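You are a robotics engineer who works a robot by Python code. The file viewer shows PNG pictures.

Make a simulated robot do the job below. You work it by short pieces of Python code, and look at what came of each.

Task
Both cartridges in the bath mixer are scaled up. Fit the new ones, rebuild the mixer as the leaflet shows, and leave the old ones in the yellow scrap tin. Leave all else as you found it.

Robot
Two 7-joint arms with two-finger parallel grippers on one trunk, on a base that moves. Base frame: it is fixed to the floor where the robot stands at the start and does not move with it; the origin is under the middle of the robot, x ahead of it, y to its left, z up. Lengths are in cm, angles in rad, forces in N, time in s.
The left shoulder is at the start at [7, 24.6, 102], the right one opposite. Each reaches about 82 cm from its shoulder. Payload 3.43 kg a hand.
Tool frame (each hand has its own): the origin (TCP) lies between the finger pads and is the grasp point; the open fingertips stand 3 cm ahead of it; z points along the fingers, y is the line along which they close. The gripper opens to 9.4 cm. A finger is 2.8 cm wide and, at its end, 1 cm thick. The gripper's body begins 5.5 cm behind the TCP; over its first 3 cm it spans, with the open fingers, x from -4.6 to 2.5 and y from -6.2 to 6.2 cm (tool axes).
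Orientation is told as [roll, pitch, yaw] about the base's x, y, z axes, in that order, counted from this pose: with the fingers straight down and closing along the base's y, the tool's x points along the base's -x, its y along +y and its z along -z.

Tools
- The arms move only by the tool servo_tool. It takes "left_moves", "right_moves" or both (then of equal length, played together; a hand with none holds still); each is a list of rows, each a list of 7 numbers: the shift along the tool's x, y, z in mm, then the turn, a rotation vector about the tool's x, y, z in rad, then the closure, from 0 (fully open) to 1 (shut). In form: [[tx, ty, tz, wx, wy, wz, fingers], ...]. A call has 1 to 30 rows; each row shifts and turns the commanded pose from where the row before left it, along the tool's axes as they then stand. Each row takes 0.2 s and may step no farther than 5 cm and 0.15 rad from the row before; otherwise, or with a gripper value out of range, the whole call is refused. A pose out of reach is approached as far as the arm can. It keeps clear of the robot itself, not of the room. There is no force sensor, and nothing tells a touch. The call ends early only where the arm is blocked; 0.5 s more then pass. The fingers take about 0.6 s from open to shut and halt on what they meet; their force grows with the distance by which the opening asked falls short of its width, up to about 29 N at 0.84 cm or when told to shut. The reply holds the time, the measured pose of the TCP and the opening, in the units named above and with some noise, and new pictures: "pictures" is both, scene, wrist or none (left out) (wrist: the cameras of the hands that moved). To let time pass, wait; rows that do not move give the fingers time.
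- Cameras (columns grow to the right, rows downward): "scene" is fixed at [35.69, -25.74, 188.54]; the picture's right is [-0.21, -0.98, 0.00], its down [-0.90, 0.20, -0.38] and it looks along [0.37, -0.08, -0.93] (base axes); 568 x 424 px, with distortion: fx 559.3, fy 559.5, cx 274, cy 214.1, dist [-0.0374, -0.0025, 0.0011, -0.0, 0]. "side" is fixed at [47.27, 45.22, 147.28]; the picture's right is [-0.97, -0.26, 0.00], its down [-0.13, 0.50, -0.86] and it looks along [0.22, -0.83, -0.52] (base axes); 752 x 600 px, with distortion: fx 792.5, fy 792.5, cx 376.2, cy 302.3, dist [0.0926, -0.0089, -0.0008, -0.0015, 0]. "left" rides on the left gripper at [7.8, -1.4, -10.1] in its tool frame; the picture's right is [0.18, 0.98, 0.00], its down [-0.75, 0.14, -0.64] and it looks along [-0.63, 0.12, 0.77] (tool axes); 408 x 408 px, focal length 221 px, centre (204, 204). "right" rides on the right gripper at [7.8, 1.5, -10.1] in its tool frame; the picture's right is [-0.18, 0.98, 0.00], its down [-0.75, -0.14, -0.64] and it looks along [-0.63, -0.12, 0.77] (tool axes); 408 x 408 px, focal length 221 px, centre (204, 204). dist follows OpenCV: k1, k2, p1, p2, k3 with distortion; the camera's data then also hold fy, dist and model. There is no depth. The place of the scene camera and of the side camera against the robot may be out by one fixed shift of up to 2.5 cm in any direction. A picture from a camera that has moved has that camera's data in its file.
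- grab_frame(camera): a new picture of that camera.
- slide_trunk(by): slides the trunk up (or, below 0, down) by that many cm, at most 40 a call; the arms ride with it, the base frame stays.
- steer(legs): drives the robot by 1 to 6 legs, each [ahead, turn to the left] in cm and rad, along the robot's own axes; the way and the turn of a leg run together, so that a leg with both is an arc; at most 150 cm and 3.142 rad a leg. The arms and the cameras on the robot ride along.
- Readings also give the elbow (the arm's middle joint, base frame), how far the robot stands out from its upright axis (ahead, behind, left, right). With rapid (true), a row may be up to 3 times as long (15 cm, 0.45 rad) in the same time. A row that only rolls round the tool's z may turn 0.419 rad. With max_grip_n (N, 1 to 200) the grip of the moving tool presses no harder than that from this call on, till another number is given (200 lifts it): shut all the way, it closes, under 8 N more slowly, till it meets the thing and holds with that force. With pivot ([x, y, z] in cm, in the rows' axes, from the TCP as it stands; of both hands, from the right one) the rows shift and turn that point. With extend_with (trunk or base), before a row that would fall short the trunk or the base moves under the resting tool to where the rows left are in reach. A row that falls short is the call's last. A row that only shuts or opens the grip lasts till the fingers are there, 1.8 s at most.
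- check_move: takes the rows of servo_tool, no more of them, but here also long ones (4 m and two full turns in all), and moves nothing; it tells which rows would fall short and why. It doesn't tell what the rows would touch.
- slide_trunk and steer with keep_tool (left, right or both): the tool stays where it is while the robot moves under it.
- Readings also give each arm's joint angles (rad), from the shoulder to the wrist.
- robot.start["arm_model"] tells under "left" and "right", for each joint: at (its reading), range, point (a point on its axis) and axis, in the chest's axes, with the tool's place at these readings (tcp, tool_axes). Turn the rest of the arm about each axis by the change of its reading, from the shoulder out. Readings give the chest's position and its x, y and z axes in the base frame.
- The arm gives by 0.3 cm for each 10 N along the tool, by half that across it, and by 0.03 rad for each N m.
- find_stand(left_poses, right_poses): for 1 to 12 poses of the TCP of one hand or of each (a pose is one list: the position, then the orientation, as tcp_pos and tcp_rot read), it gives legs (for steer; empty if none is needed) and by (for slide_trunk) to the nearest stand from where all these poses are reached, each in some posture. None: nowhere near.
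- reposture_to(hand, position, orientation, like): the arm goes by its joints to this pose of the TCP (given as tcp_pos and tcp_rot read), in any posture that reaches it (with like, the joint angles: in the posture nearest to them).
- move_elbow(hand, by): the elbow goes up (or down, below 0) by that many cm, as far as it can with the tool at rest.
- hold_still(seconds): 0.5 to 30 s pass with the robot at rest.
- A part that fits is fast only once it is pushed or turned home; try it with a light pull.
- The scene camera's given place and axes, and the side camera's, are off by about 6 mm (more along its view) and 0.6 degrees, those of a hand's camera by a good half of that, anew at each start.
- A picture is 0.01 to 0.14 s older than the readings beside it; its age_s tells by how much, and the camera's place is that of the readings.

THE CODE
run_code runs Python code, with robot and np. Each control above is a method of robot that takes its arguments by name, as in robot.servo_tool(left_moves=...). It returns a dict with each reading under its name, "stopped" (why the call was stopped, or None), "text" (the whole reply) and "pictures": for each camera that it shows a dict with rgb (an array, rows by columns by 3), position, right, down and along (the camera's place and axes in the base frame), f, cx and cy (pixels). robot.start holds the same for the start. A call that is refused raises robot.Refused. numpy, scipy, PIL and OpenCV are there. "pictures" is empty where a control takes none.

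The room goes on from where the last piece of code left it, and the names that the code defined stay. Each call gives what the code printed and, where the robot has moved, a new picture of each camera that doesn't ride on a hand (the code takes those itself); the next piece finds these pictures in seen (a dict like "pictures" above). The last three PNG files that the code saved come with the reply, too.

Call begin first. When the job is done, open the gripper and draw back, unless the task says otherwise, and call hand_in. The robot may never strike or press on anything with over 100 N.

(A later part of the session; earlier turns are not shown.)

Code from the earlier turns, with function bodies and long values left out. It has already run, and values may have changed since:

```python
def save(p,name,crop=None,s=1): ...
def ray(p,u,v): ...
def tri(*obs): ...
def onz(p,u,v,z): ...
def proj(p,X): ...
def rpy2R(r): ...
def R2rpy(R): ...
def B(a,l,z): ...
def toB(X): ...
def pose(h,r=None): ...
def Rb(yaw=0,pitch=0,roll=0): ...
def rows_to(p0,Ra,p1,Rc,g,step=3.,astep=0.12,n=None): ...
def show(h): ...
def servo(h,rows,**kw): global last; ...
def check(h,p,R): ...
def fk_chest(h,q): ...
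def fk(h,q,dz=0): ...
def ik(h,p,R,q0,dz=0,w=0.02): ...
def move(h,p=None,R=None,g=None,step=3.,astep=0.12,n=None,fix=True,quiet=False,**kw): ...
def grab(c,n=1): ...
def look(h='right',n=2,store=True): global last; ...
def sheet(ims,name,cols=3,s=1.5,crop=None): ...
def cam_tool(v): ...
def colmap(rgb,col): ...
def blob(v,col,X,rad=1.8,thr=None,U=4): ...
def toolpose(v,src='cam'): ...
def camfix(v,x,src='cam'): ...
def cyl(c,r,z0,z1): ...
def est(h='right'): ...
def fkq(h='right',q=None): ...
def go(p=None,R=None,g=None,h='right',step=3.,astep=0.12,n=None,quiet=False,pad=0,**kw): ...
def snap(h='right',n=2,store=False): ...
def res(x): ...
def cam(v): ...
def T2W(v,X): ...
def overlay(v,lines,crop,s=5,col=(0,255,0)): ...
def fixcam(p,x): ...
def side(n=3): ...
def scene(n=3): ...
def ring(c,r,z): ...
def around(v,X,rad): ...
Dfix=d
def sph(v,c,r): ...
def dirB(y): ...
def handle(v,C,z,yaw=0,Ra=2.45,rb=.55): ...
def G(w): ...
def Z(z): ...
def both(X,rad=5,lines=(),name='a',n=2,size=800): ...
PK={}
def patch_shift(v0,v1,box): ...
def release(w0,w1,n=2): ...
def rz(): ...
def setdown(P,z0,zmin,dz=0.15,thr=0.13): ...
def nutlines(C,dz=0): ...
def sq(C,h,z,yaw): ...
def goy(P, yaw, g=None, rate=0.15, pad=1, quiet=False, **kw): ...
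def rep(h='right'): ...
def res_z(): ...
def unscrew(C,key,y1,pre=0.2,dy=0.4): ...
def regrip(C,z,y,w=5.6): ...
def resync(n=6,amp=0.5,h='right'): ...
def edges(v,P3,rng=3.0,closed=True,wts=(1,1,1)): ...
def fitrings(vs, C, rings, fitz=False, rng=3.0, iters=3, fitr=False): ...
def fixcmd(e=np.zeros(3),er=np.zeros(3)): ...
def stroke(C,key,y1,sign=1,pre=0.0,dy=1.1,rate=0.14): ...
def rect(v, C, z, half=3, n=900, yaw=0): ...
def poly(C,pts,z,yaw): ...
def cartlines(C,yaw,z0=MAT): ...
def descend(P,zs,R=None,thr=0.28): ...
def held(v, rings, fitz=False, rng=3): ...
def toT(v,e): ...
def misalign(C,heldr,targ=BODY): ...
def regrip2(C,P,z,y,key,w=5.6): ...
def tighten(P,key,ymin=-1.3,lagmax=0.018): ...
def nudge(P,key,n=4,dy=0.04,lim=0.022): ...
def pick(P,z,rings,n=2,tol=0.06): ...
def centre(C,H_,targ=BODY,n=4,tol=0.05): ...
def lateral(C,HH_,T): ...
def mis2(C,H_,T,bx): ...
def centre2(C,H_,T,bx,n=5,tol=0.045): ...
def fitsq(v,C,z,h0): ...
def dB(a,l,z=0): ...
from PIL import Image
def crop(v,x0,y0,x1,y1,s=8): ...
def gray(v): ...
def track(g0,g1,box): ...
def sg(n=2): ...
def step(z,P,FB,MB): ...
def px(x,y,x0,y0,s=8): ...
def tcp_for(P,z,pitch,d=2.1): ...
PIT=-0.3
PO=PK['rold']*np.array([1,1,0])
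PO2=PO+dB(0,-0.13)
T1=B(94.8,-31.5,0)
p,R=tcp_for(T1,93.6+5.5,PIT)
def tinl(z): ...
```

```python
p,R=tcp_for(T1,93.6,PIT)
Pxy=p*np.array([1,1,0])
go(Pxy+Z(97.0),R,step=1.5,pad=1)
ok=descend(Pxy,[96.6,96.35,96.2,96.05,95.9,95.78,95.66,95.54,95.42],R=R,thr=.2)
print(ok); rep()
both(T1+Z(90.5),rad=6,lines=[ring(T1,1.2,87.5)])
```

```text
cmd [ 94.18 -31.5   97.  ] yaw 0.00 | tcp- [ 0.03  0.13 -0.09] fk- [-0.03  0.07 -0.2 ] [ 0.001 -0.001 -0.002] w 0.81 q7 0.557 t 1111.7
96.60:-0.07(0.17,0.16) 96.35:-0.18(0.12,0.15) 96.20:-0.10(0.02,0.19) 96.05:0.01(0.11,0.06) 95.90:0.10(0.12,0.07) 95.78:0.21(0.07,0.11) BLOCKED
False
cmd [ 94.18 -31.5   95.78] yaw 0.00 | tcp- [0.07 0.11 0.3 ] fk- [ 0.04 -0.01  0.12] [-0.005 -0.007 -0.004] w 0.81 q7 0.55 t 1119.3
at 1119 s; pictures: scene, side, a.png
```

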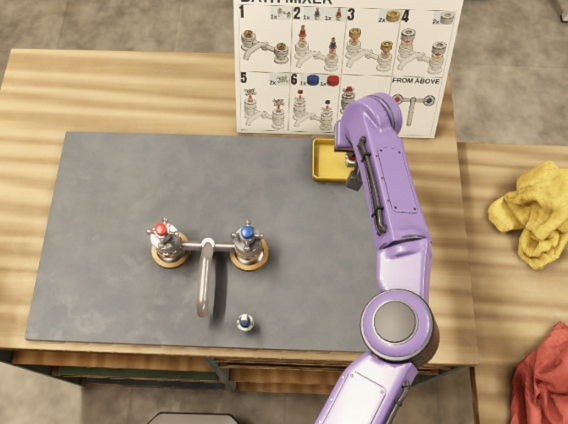

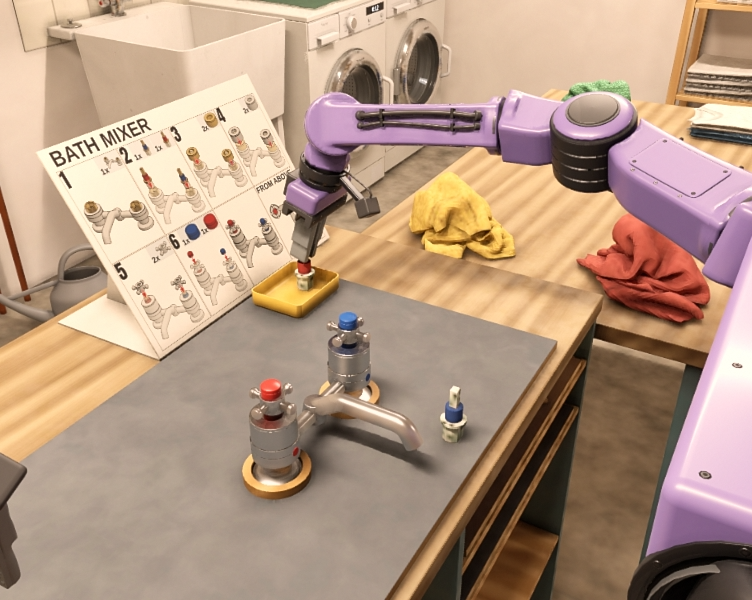

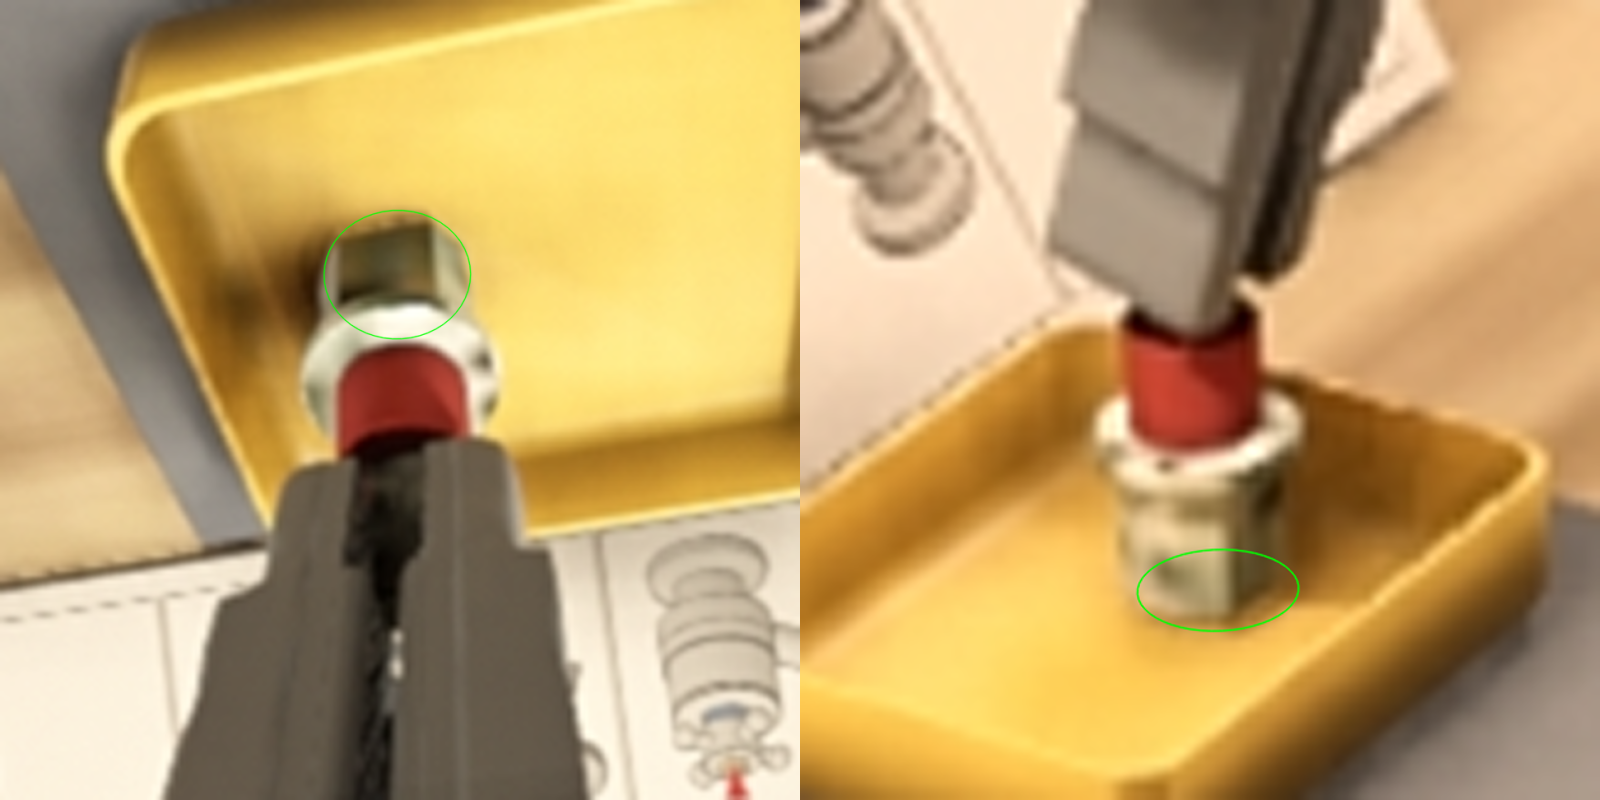

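```python
go(Pxy+Z(96.05),R,pad=1)
release(0.9,2.6)
go(Pxy+Z(101.5),R,step=1.0,pad=1)
Sa=side()
PO=PK['bold']*np.array([1,1,0])
p,R=tcp_for(B(80,-29,0),104,PIT); go(p,R,g=G(3.2),pad=0)
p,R=tcp_for(B(62,-24,0),104,PIT); go(p,R,pad=0)
p,R=tcp_for(PO,104,PIT); go(p,R,pad=0)
p,R=tcp_for(PO,96.6,PIT); go(p,R,step=2,pad=2)
both(PO+Z(92.5),rad=4.5,lines=[sq(PO,0.45,94.15,0),ring(PO,1.0,92.0),ring(PO,1.5,90.0)])
```

```text
cmd [ 94.18 -31.5   96.05] yaw 0.00 | tcp- [-0.05  0.16  0.08] fk- [-0.04 -0.01  0.09] [-0.003  0.    -0.005] w 0.81 q7 0.552 t 1120.6
cmd [ 94.18 -31.5   96.05] yaw 0.00 | tcp- [-0.02  0.13  0.07] fk- [0.01 0.01 0.04] [-0.003  0.    -0.005] w 2.6 q7 0.55 t 1121.9
cmd [ 94.18 -31.5  101.5 ] yaw 0.00 | tcp- [-0.03  0.11  0.07] fk- [-0.02  0.01 -0.01] [-0.003  0.    -0.005] w 2.6 q7 0.572 t 1123.6
cmd [ 79.38 -29.   106.01] yaw 0.00 | tcp- [ 0.08  0.3  -0.06] fk- [ 0.02  0.24 -0.11] [-0.007 -0.006 -0.005] w 3.21 q7 1.03 t 1125.3
cmd [ 61.38 -24.   106.01] yaw 0.00 | tcp- [-0.14  0.43 -0.06] fk- [-0.15  0.32 -0.07] [-0.007 -0.006 -0.005] w 3.21 q7 1.555 t 1127.2
cmd [ 60.38 -11.4  106.01] yaw 0.00 | tcp- [-0.09  0.29  0.01] fk- [-0.06  0.2   0.08] [-0.006 -0.002 -0.006] w 3.21 q7 1.796 t 1128.7
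cmd [ 60.38 -11.4   98.61] yaw 0.00 | tcp- [-0.05  0.14 -0.12] fk- [-0.03  0.12 -0.13] [-0.006 -0.002 -0.006] w 3.21 q7 1.841 t 1130.1
at 1130 s; pictures: scene, side, a.png
```

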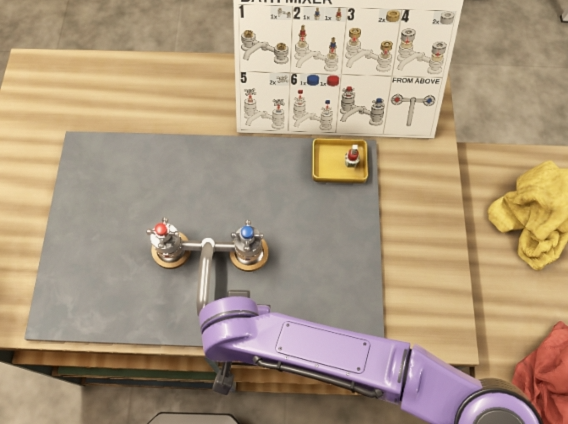

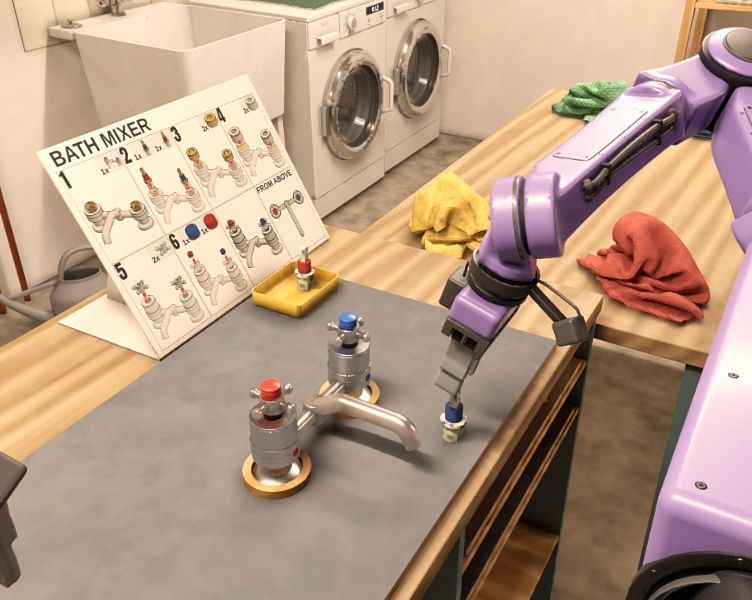

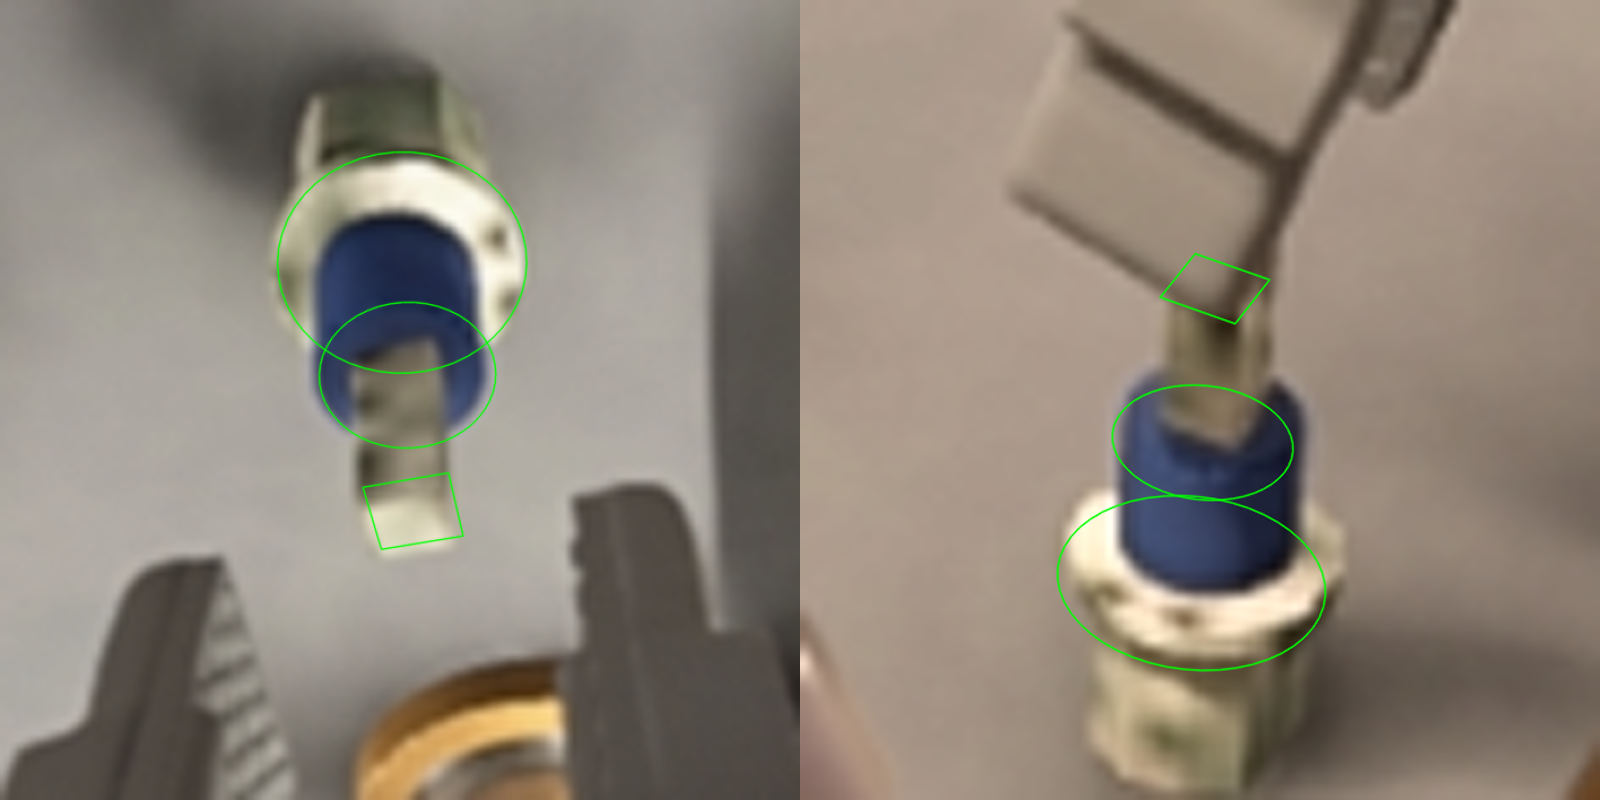

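```python
PO2=PO+dB(0,-0.08)
p,R=tcp_for(PO2,93.6,PIT)
go(p,R,step=1.5,pad=1)
go(p,R,g=G(1.6),pad=2)
go(p,R,g=1.0,pad=3,max_grip_n=25)
go(p+Z(1),R,step=0.5,pad=0)
go(p+Z(5.5),R,step=1.5,pad=1)
T2=B(94.8,-26.9,0)
p,R=tcp_for(B(62,-26.9,0),93.6+5.5,PIT); go(p,R,step=2.0,pad=0)
p,R=tcp_for(T2,93.6+5.5,PIT); go(p,R,step=2.0,pad=2)
both(T2+Z(92),rad=8,lines=[tinl(89.55),ring(T2,1.2,87.7),ring(T2,1.5,90+5.5)])
```

```text
cmd [ 60.38 -11.48  95.61] yaw 0.00 | tcp- [ 0.02 -0.04 -0.06] fk- [-0.    0.05 -0.22] [-0.006 -0.002 -0.006] w 3.21 q7 1.859 t 1131.1
cmd [ 60.38 -11.48  95.61] yaw 0.00 | tcp- [ 0.02  0.13 -0.1 ] fk- [-0.01  0.06 -0.17] [-0.006 -0.002 -0.006] w 1.59 q7 1.861 t 1132.2
cmd [ 60.38 -11.48  95.61] yaw 0.00 | tcp- [ 0.05  0.12 -0.1 ] fk- [-0.    0.08 -0.2 ] [ 0.002 -0.003 -0.005] w 0.82 q7 1.854 t 1134.1
cmd [ 60.38 -11.48  96.61] yaw 0.00 | tcp- [ 0.06  0.18 -0.05] fk- [ 0.04  0.16 -0.07] [-0.002  0.    -0.005] w 0.82 q7 1.857 t 1135.1
cmd [ 60.38 -11.48 101.11] yaw 0.00 | tcp- [-0.01  0.19 -0.22] fk- [-0.03  0.08 -0.04] [-0.     0.    -0.002] w 0.82 q7 1.813 t 1136.5
cmd [ 61.38 -26.9  101.11] yaw 0.00 | tcp- [-0.09  0.   -0.08] fk- [-0.2   0.1   0.02] [ 0.003 -0.002 -0.004] w 0.82 q7 1.421 t 1138.7
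cmd [ 94.18 -26.9  101.11] yaw 0.00 | tcp- [ 0.16  0.14 -0.06] fk- [0.07 0.02 0.06] [ 0.    -0.001  0.001] w 0.82 q7 0.658 t 1143.1
at 1143 s; pictures: scene, side, a.png
```

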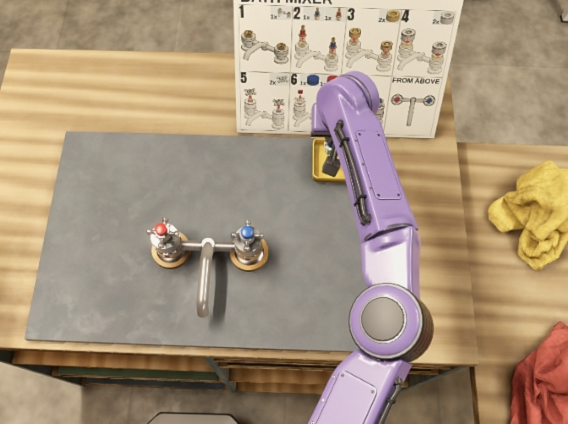

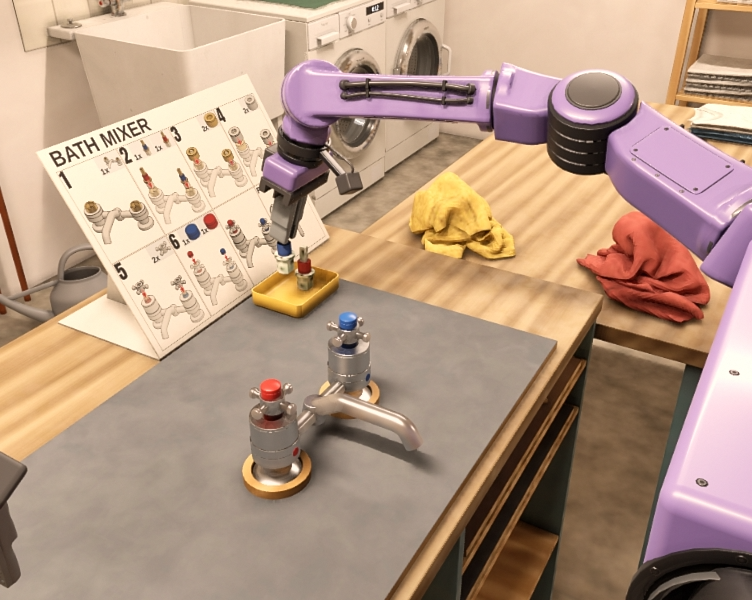

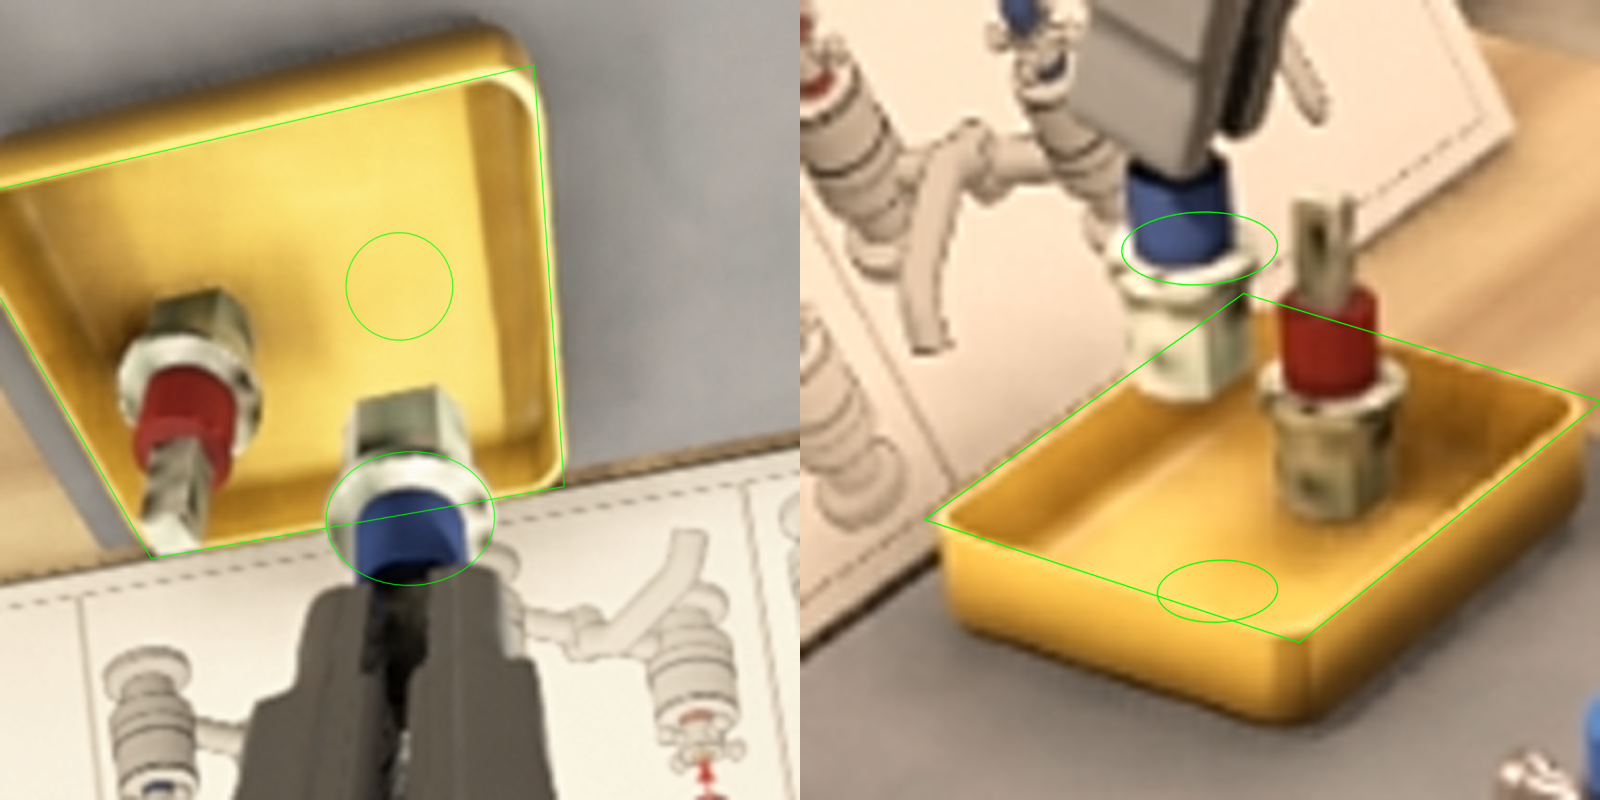

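```python
T2=B(94.7,-27.05,0)
p,R=tcp_for(T2,93.6,PIT)
Pxy=p*np.array([1,1,0])
go(Pxy+Z(97.0),R,step=1.2,pad=1)
ok=descend(Pxy,[96.6,96.35,96.2,96.05,95.93,95.81,95.7,95.58,95.46],R=R,thr=.15)
print(ok); rep()
both(T2+Z(91.5),rad=7,lines=[ring(T2,1.2,87.7)])
```

```text
cmd [ 94.08 -27.05  97.  ] yaw 0.00 | tcp- [-0.07  0.03 -0.06] fk- [-0.13  0.09 -0.09] [ 0.001  0.003 -0.002] w 0.82 q7 0.656 t 1144.7
96.60:-0.09(-0.07,0.10) 96.35:-0.09(-0.11,0.00) 96.20:-0.21(-0.22,0.05) 96.05:-0.17(-0.02,-0.08) 95.93:-0.03(-0.06,-0.06) 95.81:0.06(-0.32,-0.05) 95.70:0.15(-0.30,-0.04) 95.58:0.28(-0.33,-0.04) BLOCKED
False
cmd [ 94.08 -27.05  95.58] yaw 0.00 | tcp- [-0.33 -0.04  0.29] fk- [-0.13 -0.04  0.26] [-0.004 -0.008 -0.001] w 0.82 q7 0.653 t 1152.9
at 1153 s; pictures: scene, side, a.png
```

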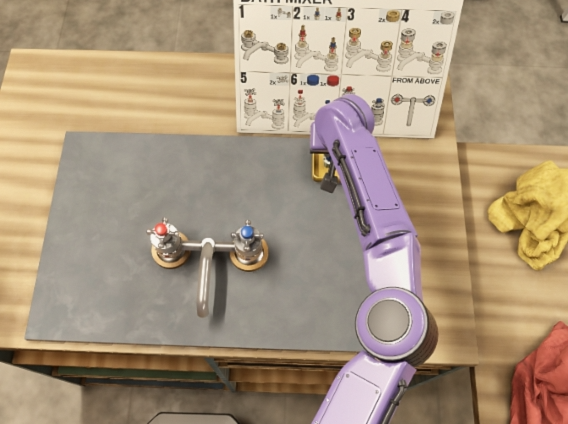

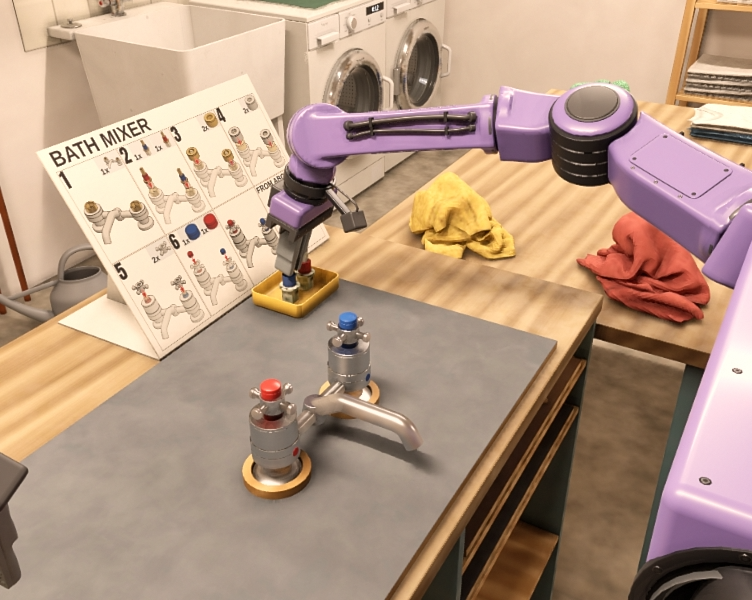

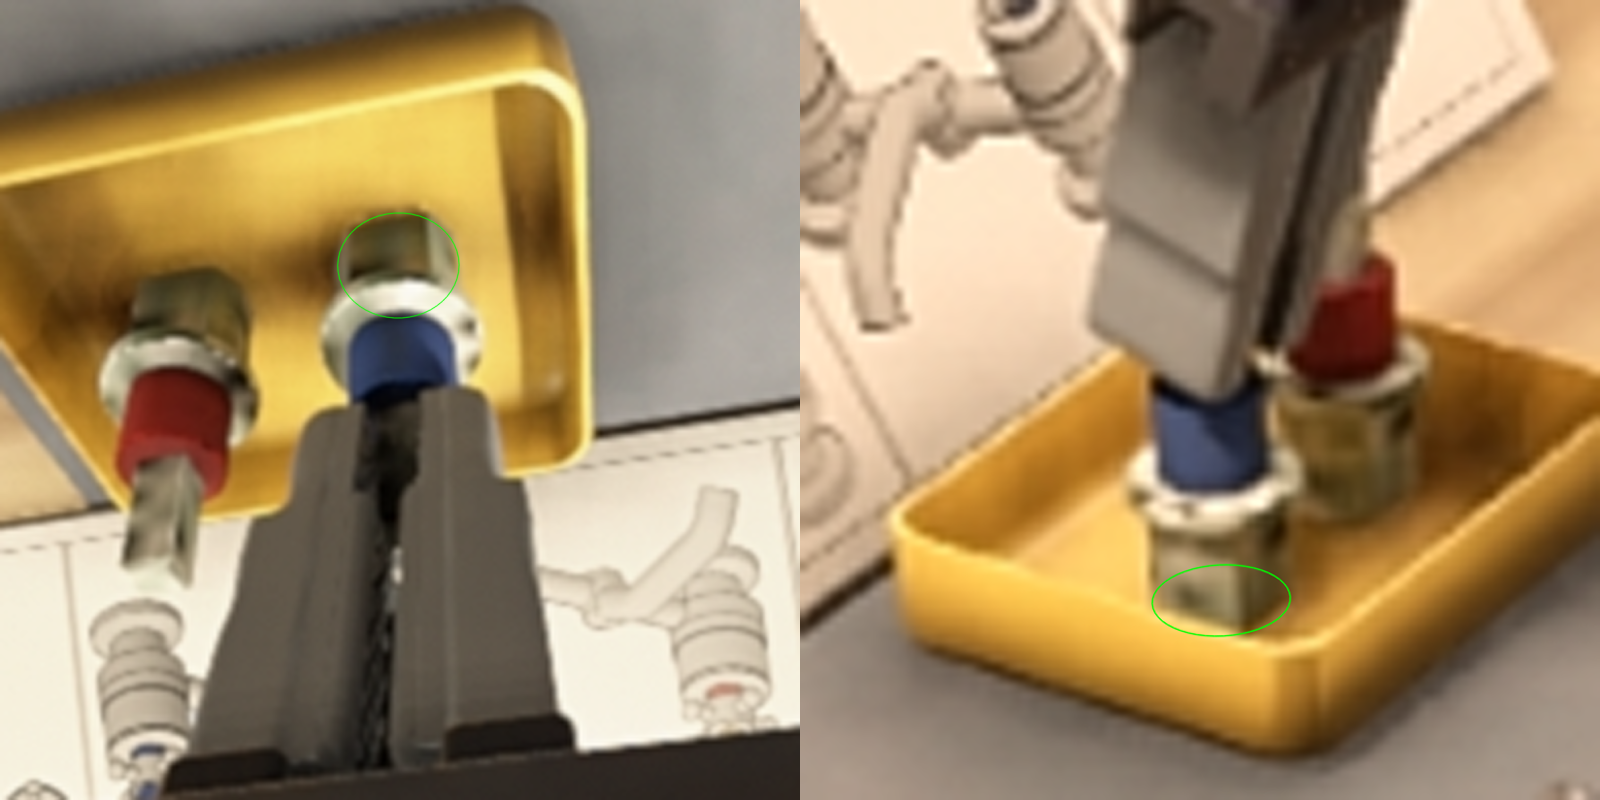

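```python
go(Pxy+Z(95.95),R,pad=1)
release(0.9,2.2)
go(Pxy+Z(101.5),R,step=1.0,pad=1)
p,R=tcp_for(B(88,-28,0),106,PIT); go(p,R,pad=0)
go(B(62,-36,114),Rb(0),g=0.0,pad=2)
robot.hold_still(seconds=3)
Sn=side(); Sc=scene()
Image.fromarray(np.hstack([crop(Dfix,0,60,752,600,1),crop(Sn,0,60,752,600,1)])).save('a.png')
Image.fromarray(crop(Sn,220,220,480,520,4)).save('b.png')
print([(k,type(globals()[k]).__name__, (globals()[k]['rgb'].shape if isinstance(globals()[k],dict) and 'rgb' in globals()[k] else '')) for k in ('S','D','S0','Dfix')])
```

```text
cmd [ 94.08 -27.05  95.95] yaw 0.00 | tcp- [-0.28 -0.04 -0.07] fk- [-0.16 -0.06 -0.07] [-0.003 -0.002 -0.001] w 0.82 q7 0.649 t 1153.4
cmd [ 94.08 -27.05  95.95] yaw 0.00 | tcp- [-0.05  0.2  -0.13] fk- [-0.08  0.02 -0.29] [-0.005 -0.003 -0.001] w 2.21 q7 0.646 t 1155.0
cmd [ 94.08 -27.05 101.5 ] yaw 0.00 | tcp- [-0.1   0.09 -0.02] fk- [-0.06  0.04 -0.05] [-0.005 -0.003 -0.001] w 2.21 q7 0.668 t 1156.7
cmd [ 87.38 -28.   108.01] yaw 0.00 | tcp- [-0.06 -0.05 -0.1 ] fk- [-0.11 -0.03  0.03] [-0.005 -0.006 -0.   ] w 2.21 q7 0.855 t 1158.0
cmd [ 62. -36. 114.] yaw 0.00 | tcp- [-0.01  0.21  0.02] fk- [-0.14  0.06 -0.07] [ 0.001  0.003 -0.   ] w 9.4 q7 1.658 t 1161.0
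[('S', 'dict', (600, 752, 3)), ('D', 'dict', (600, 752, 3)), ('S0', 'dict', (424, 568, 3)), ('Dfix', 'dict', (600, 752, 3))]
at 1164 s; pictures: scene, side, a.png, b.png
```

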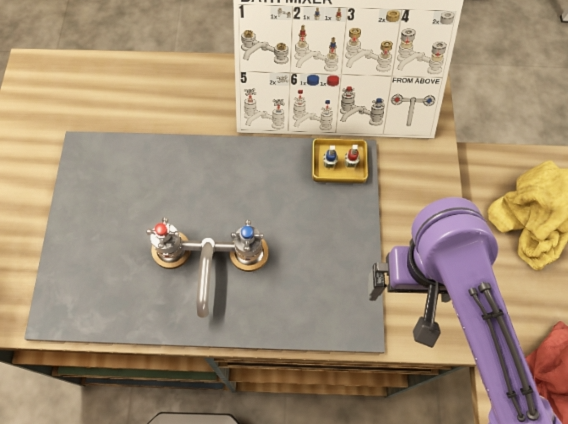

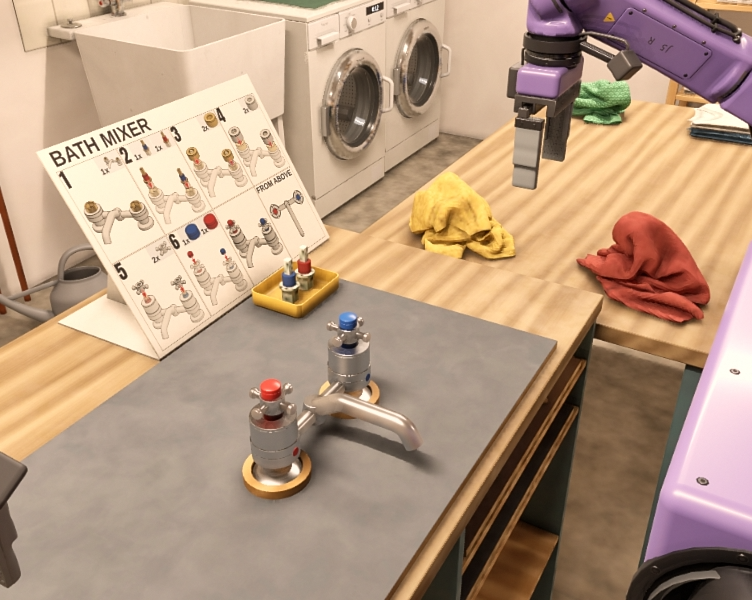

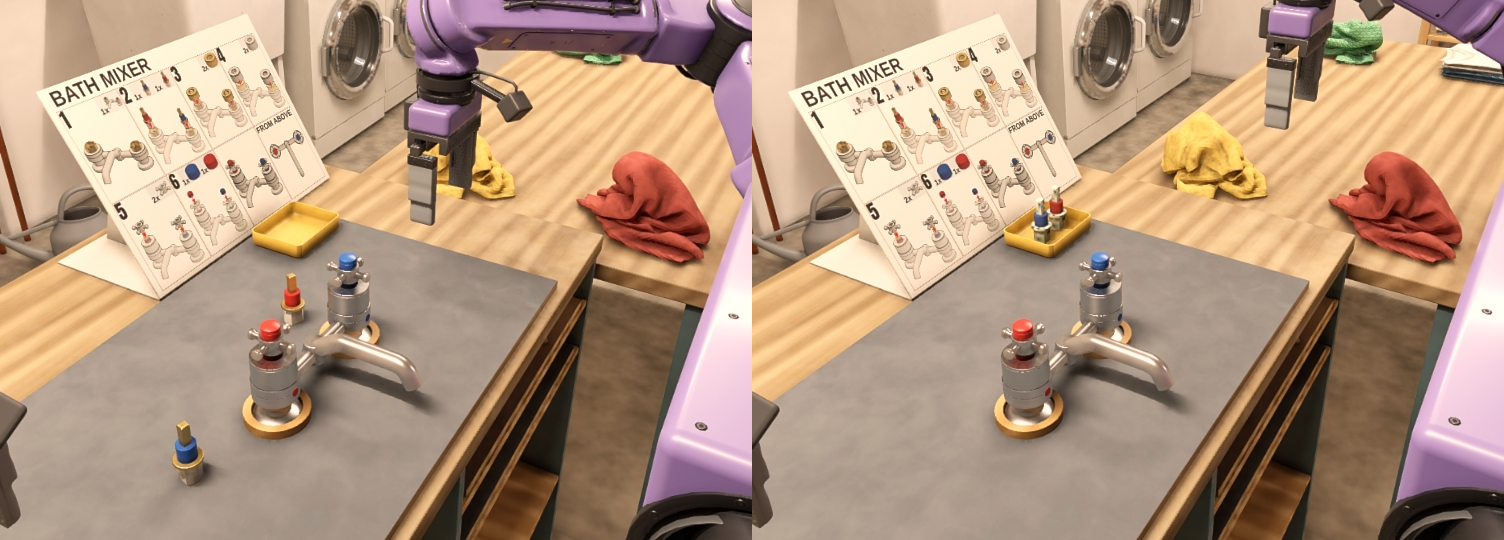

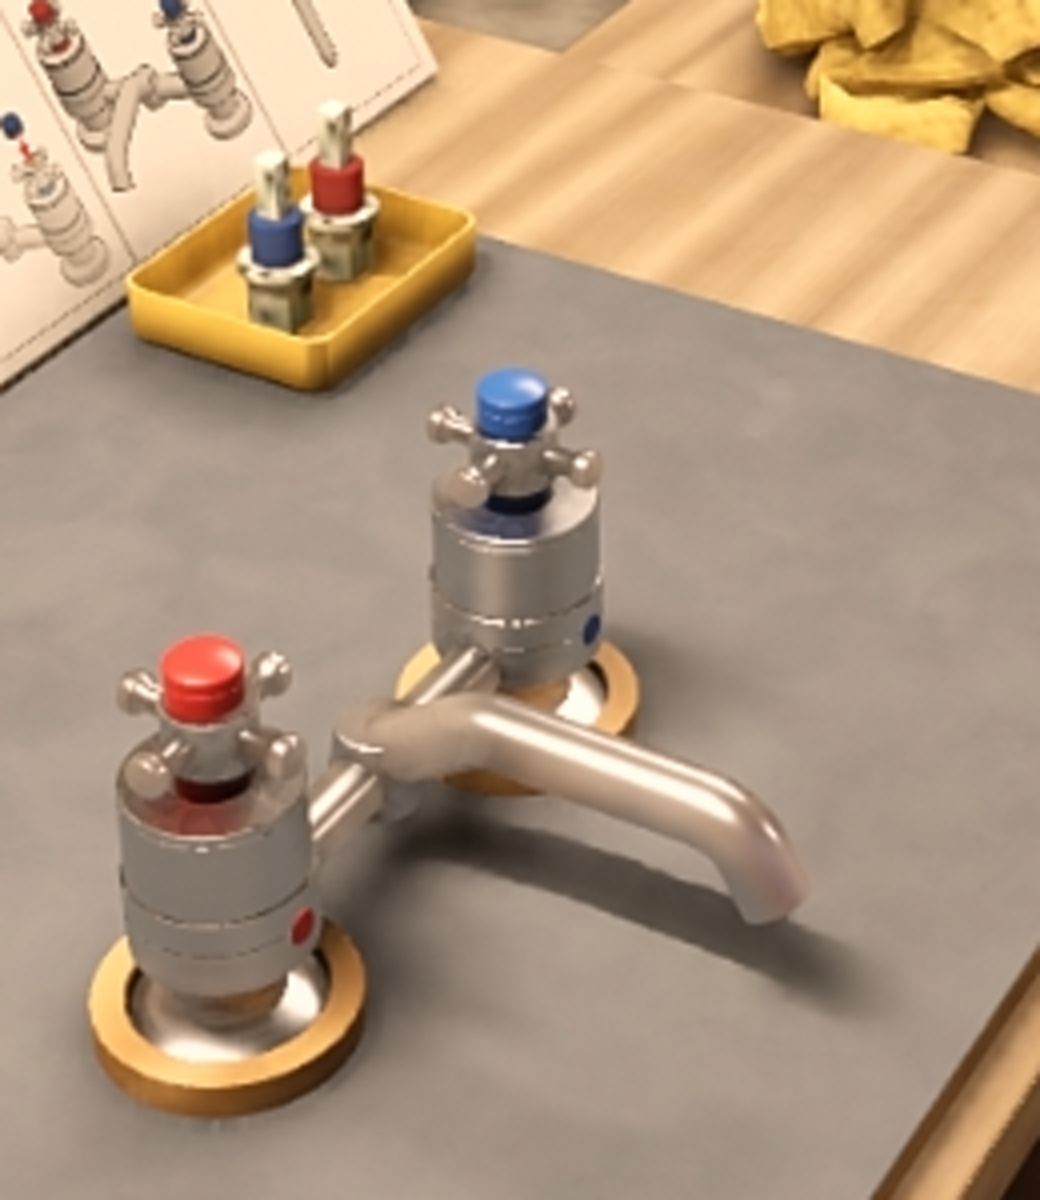

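Request:
hand_in()

```text
Handed in.
```

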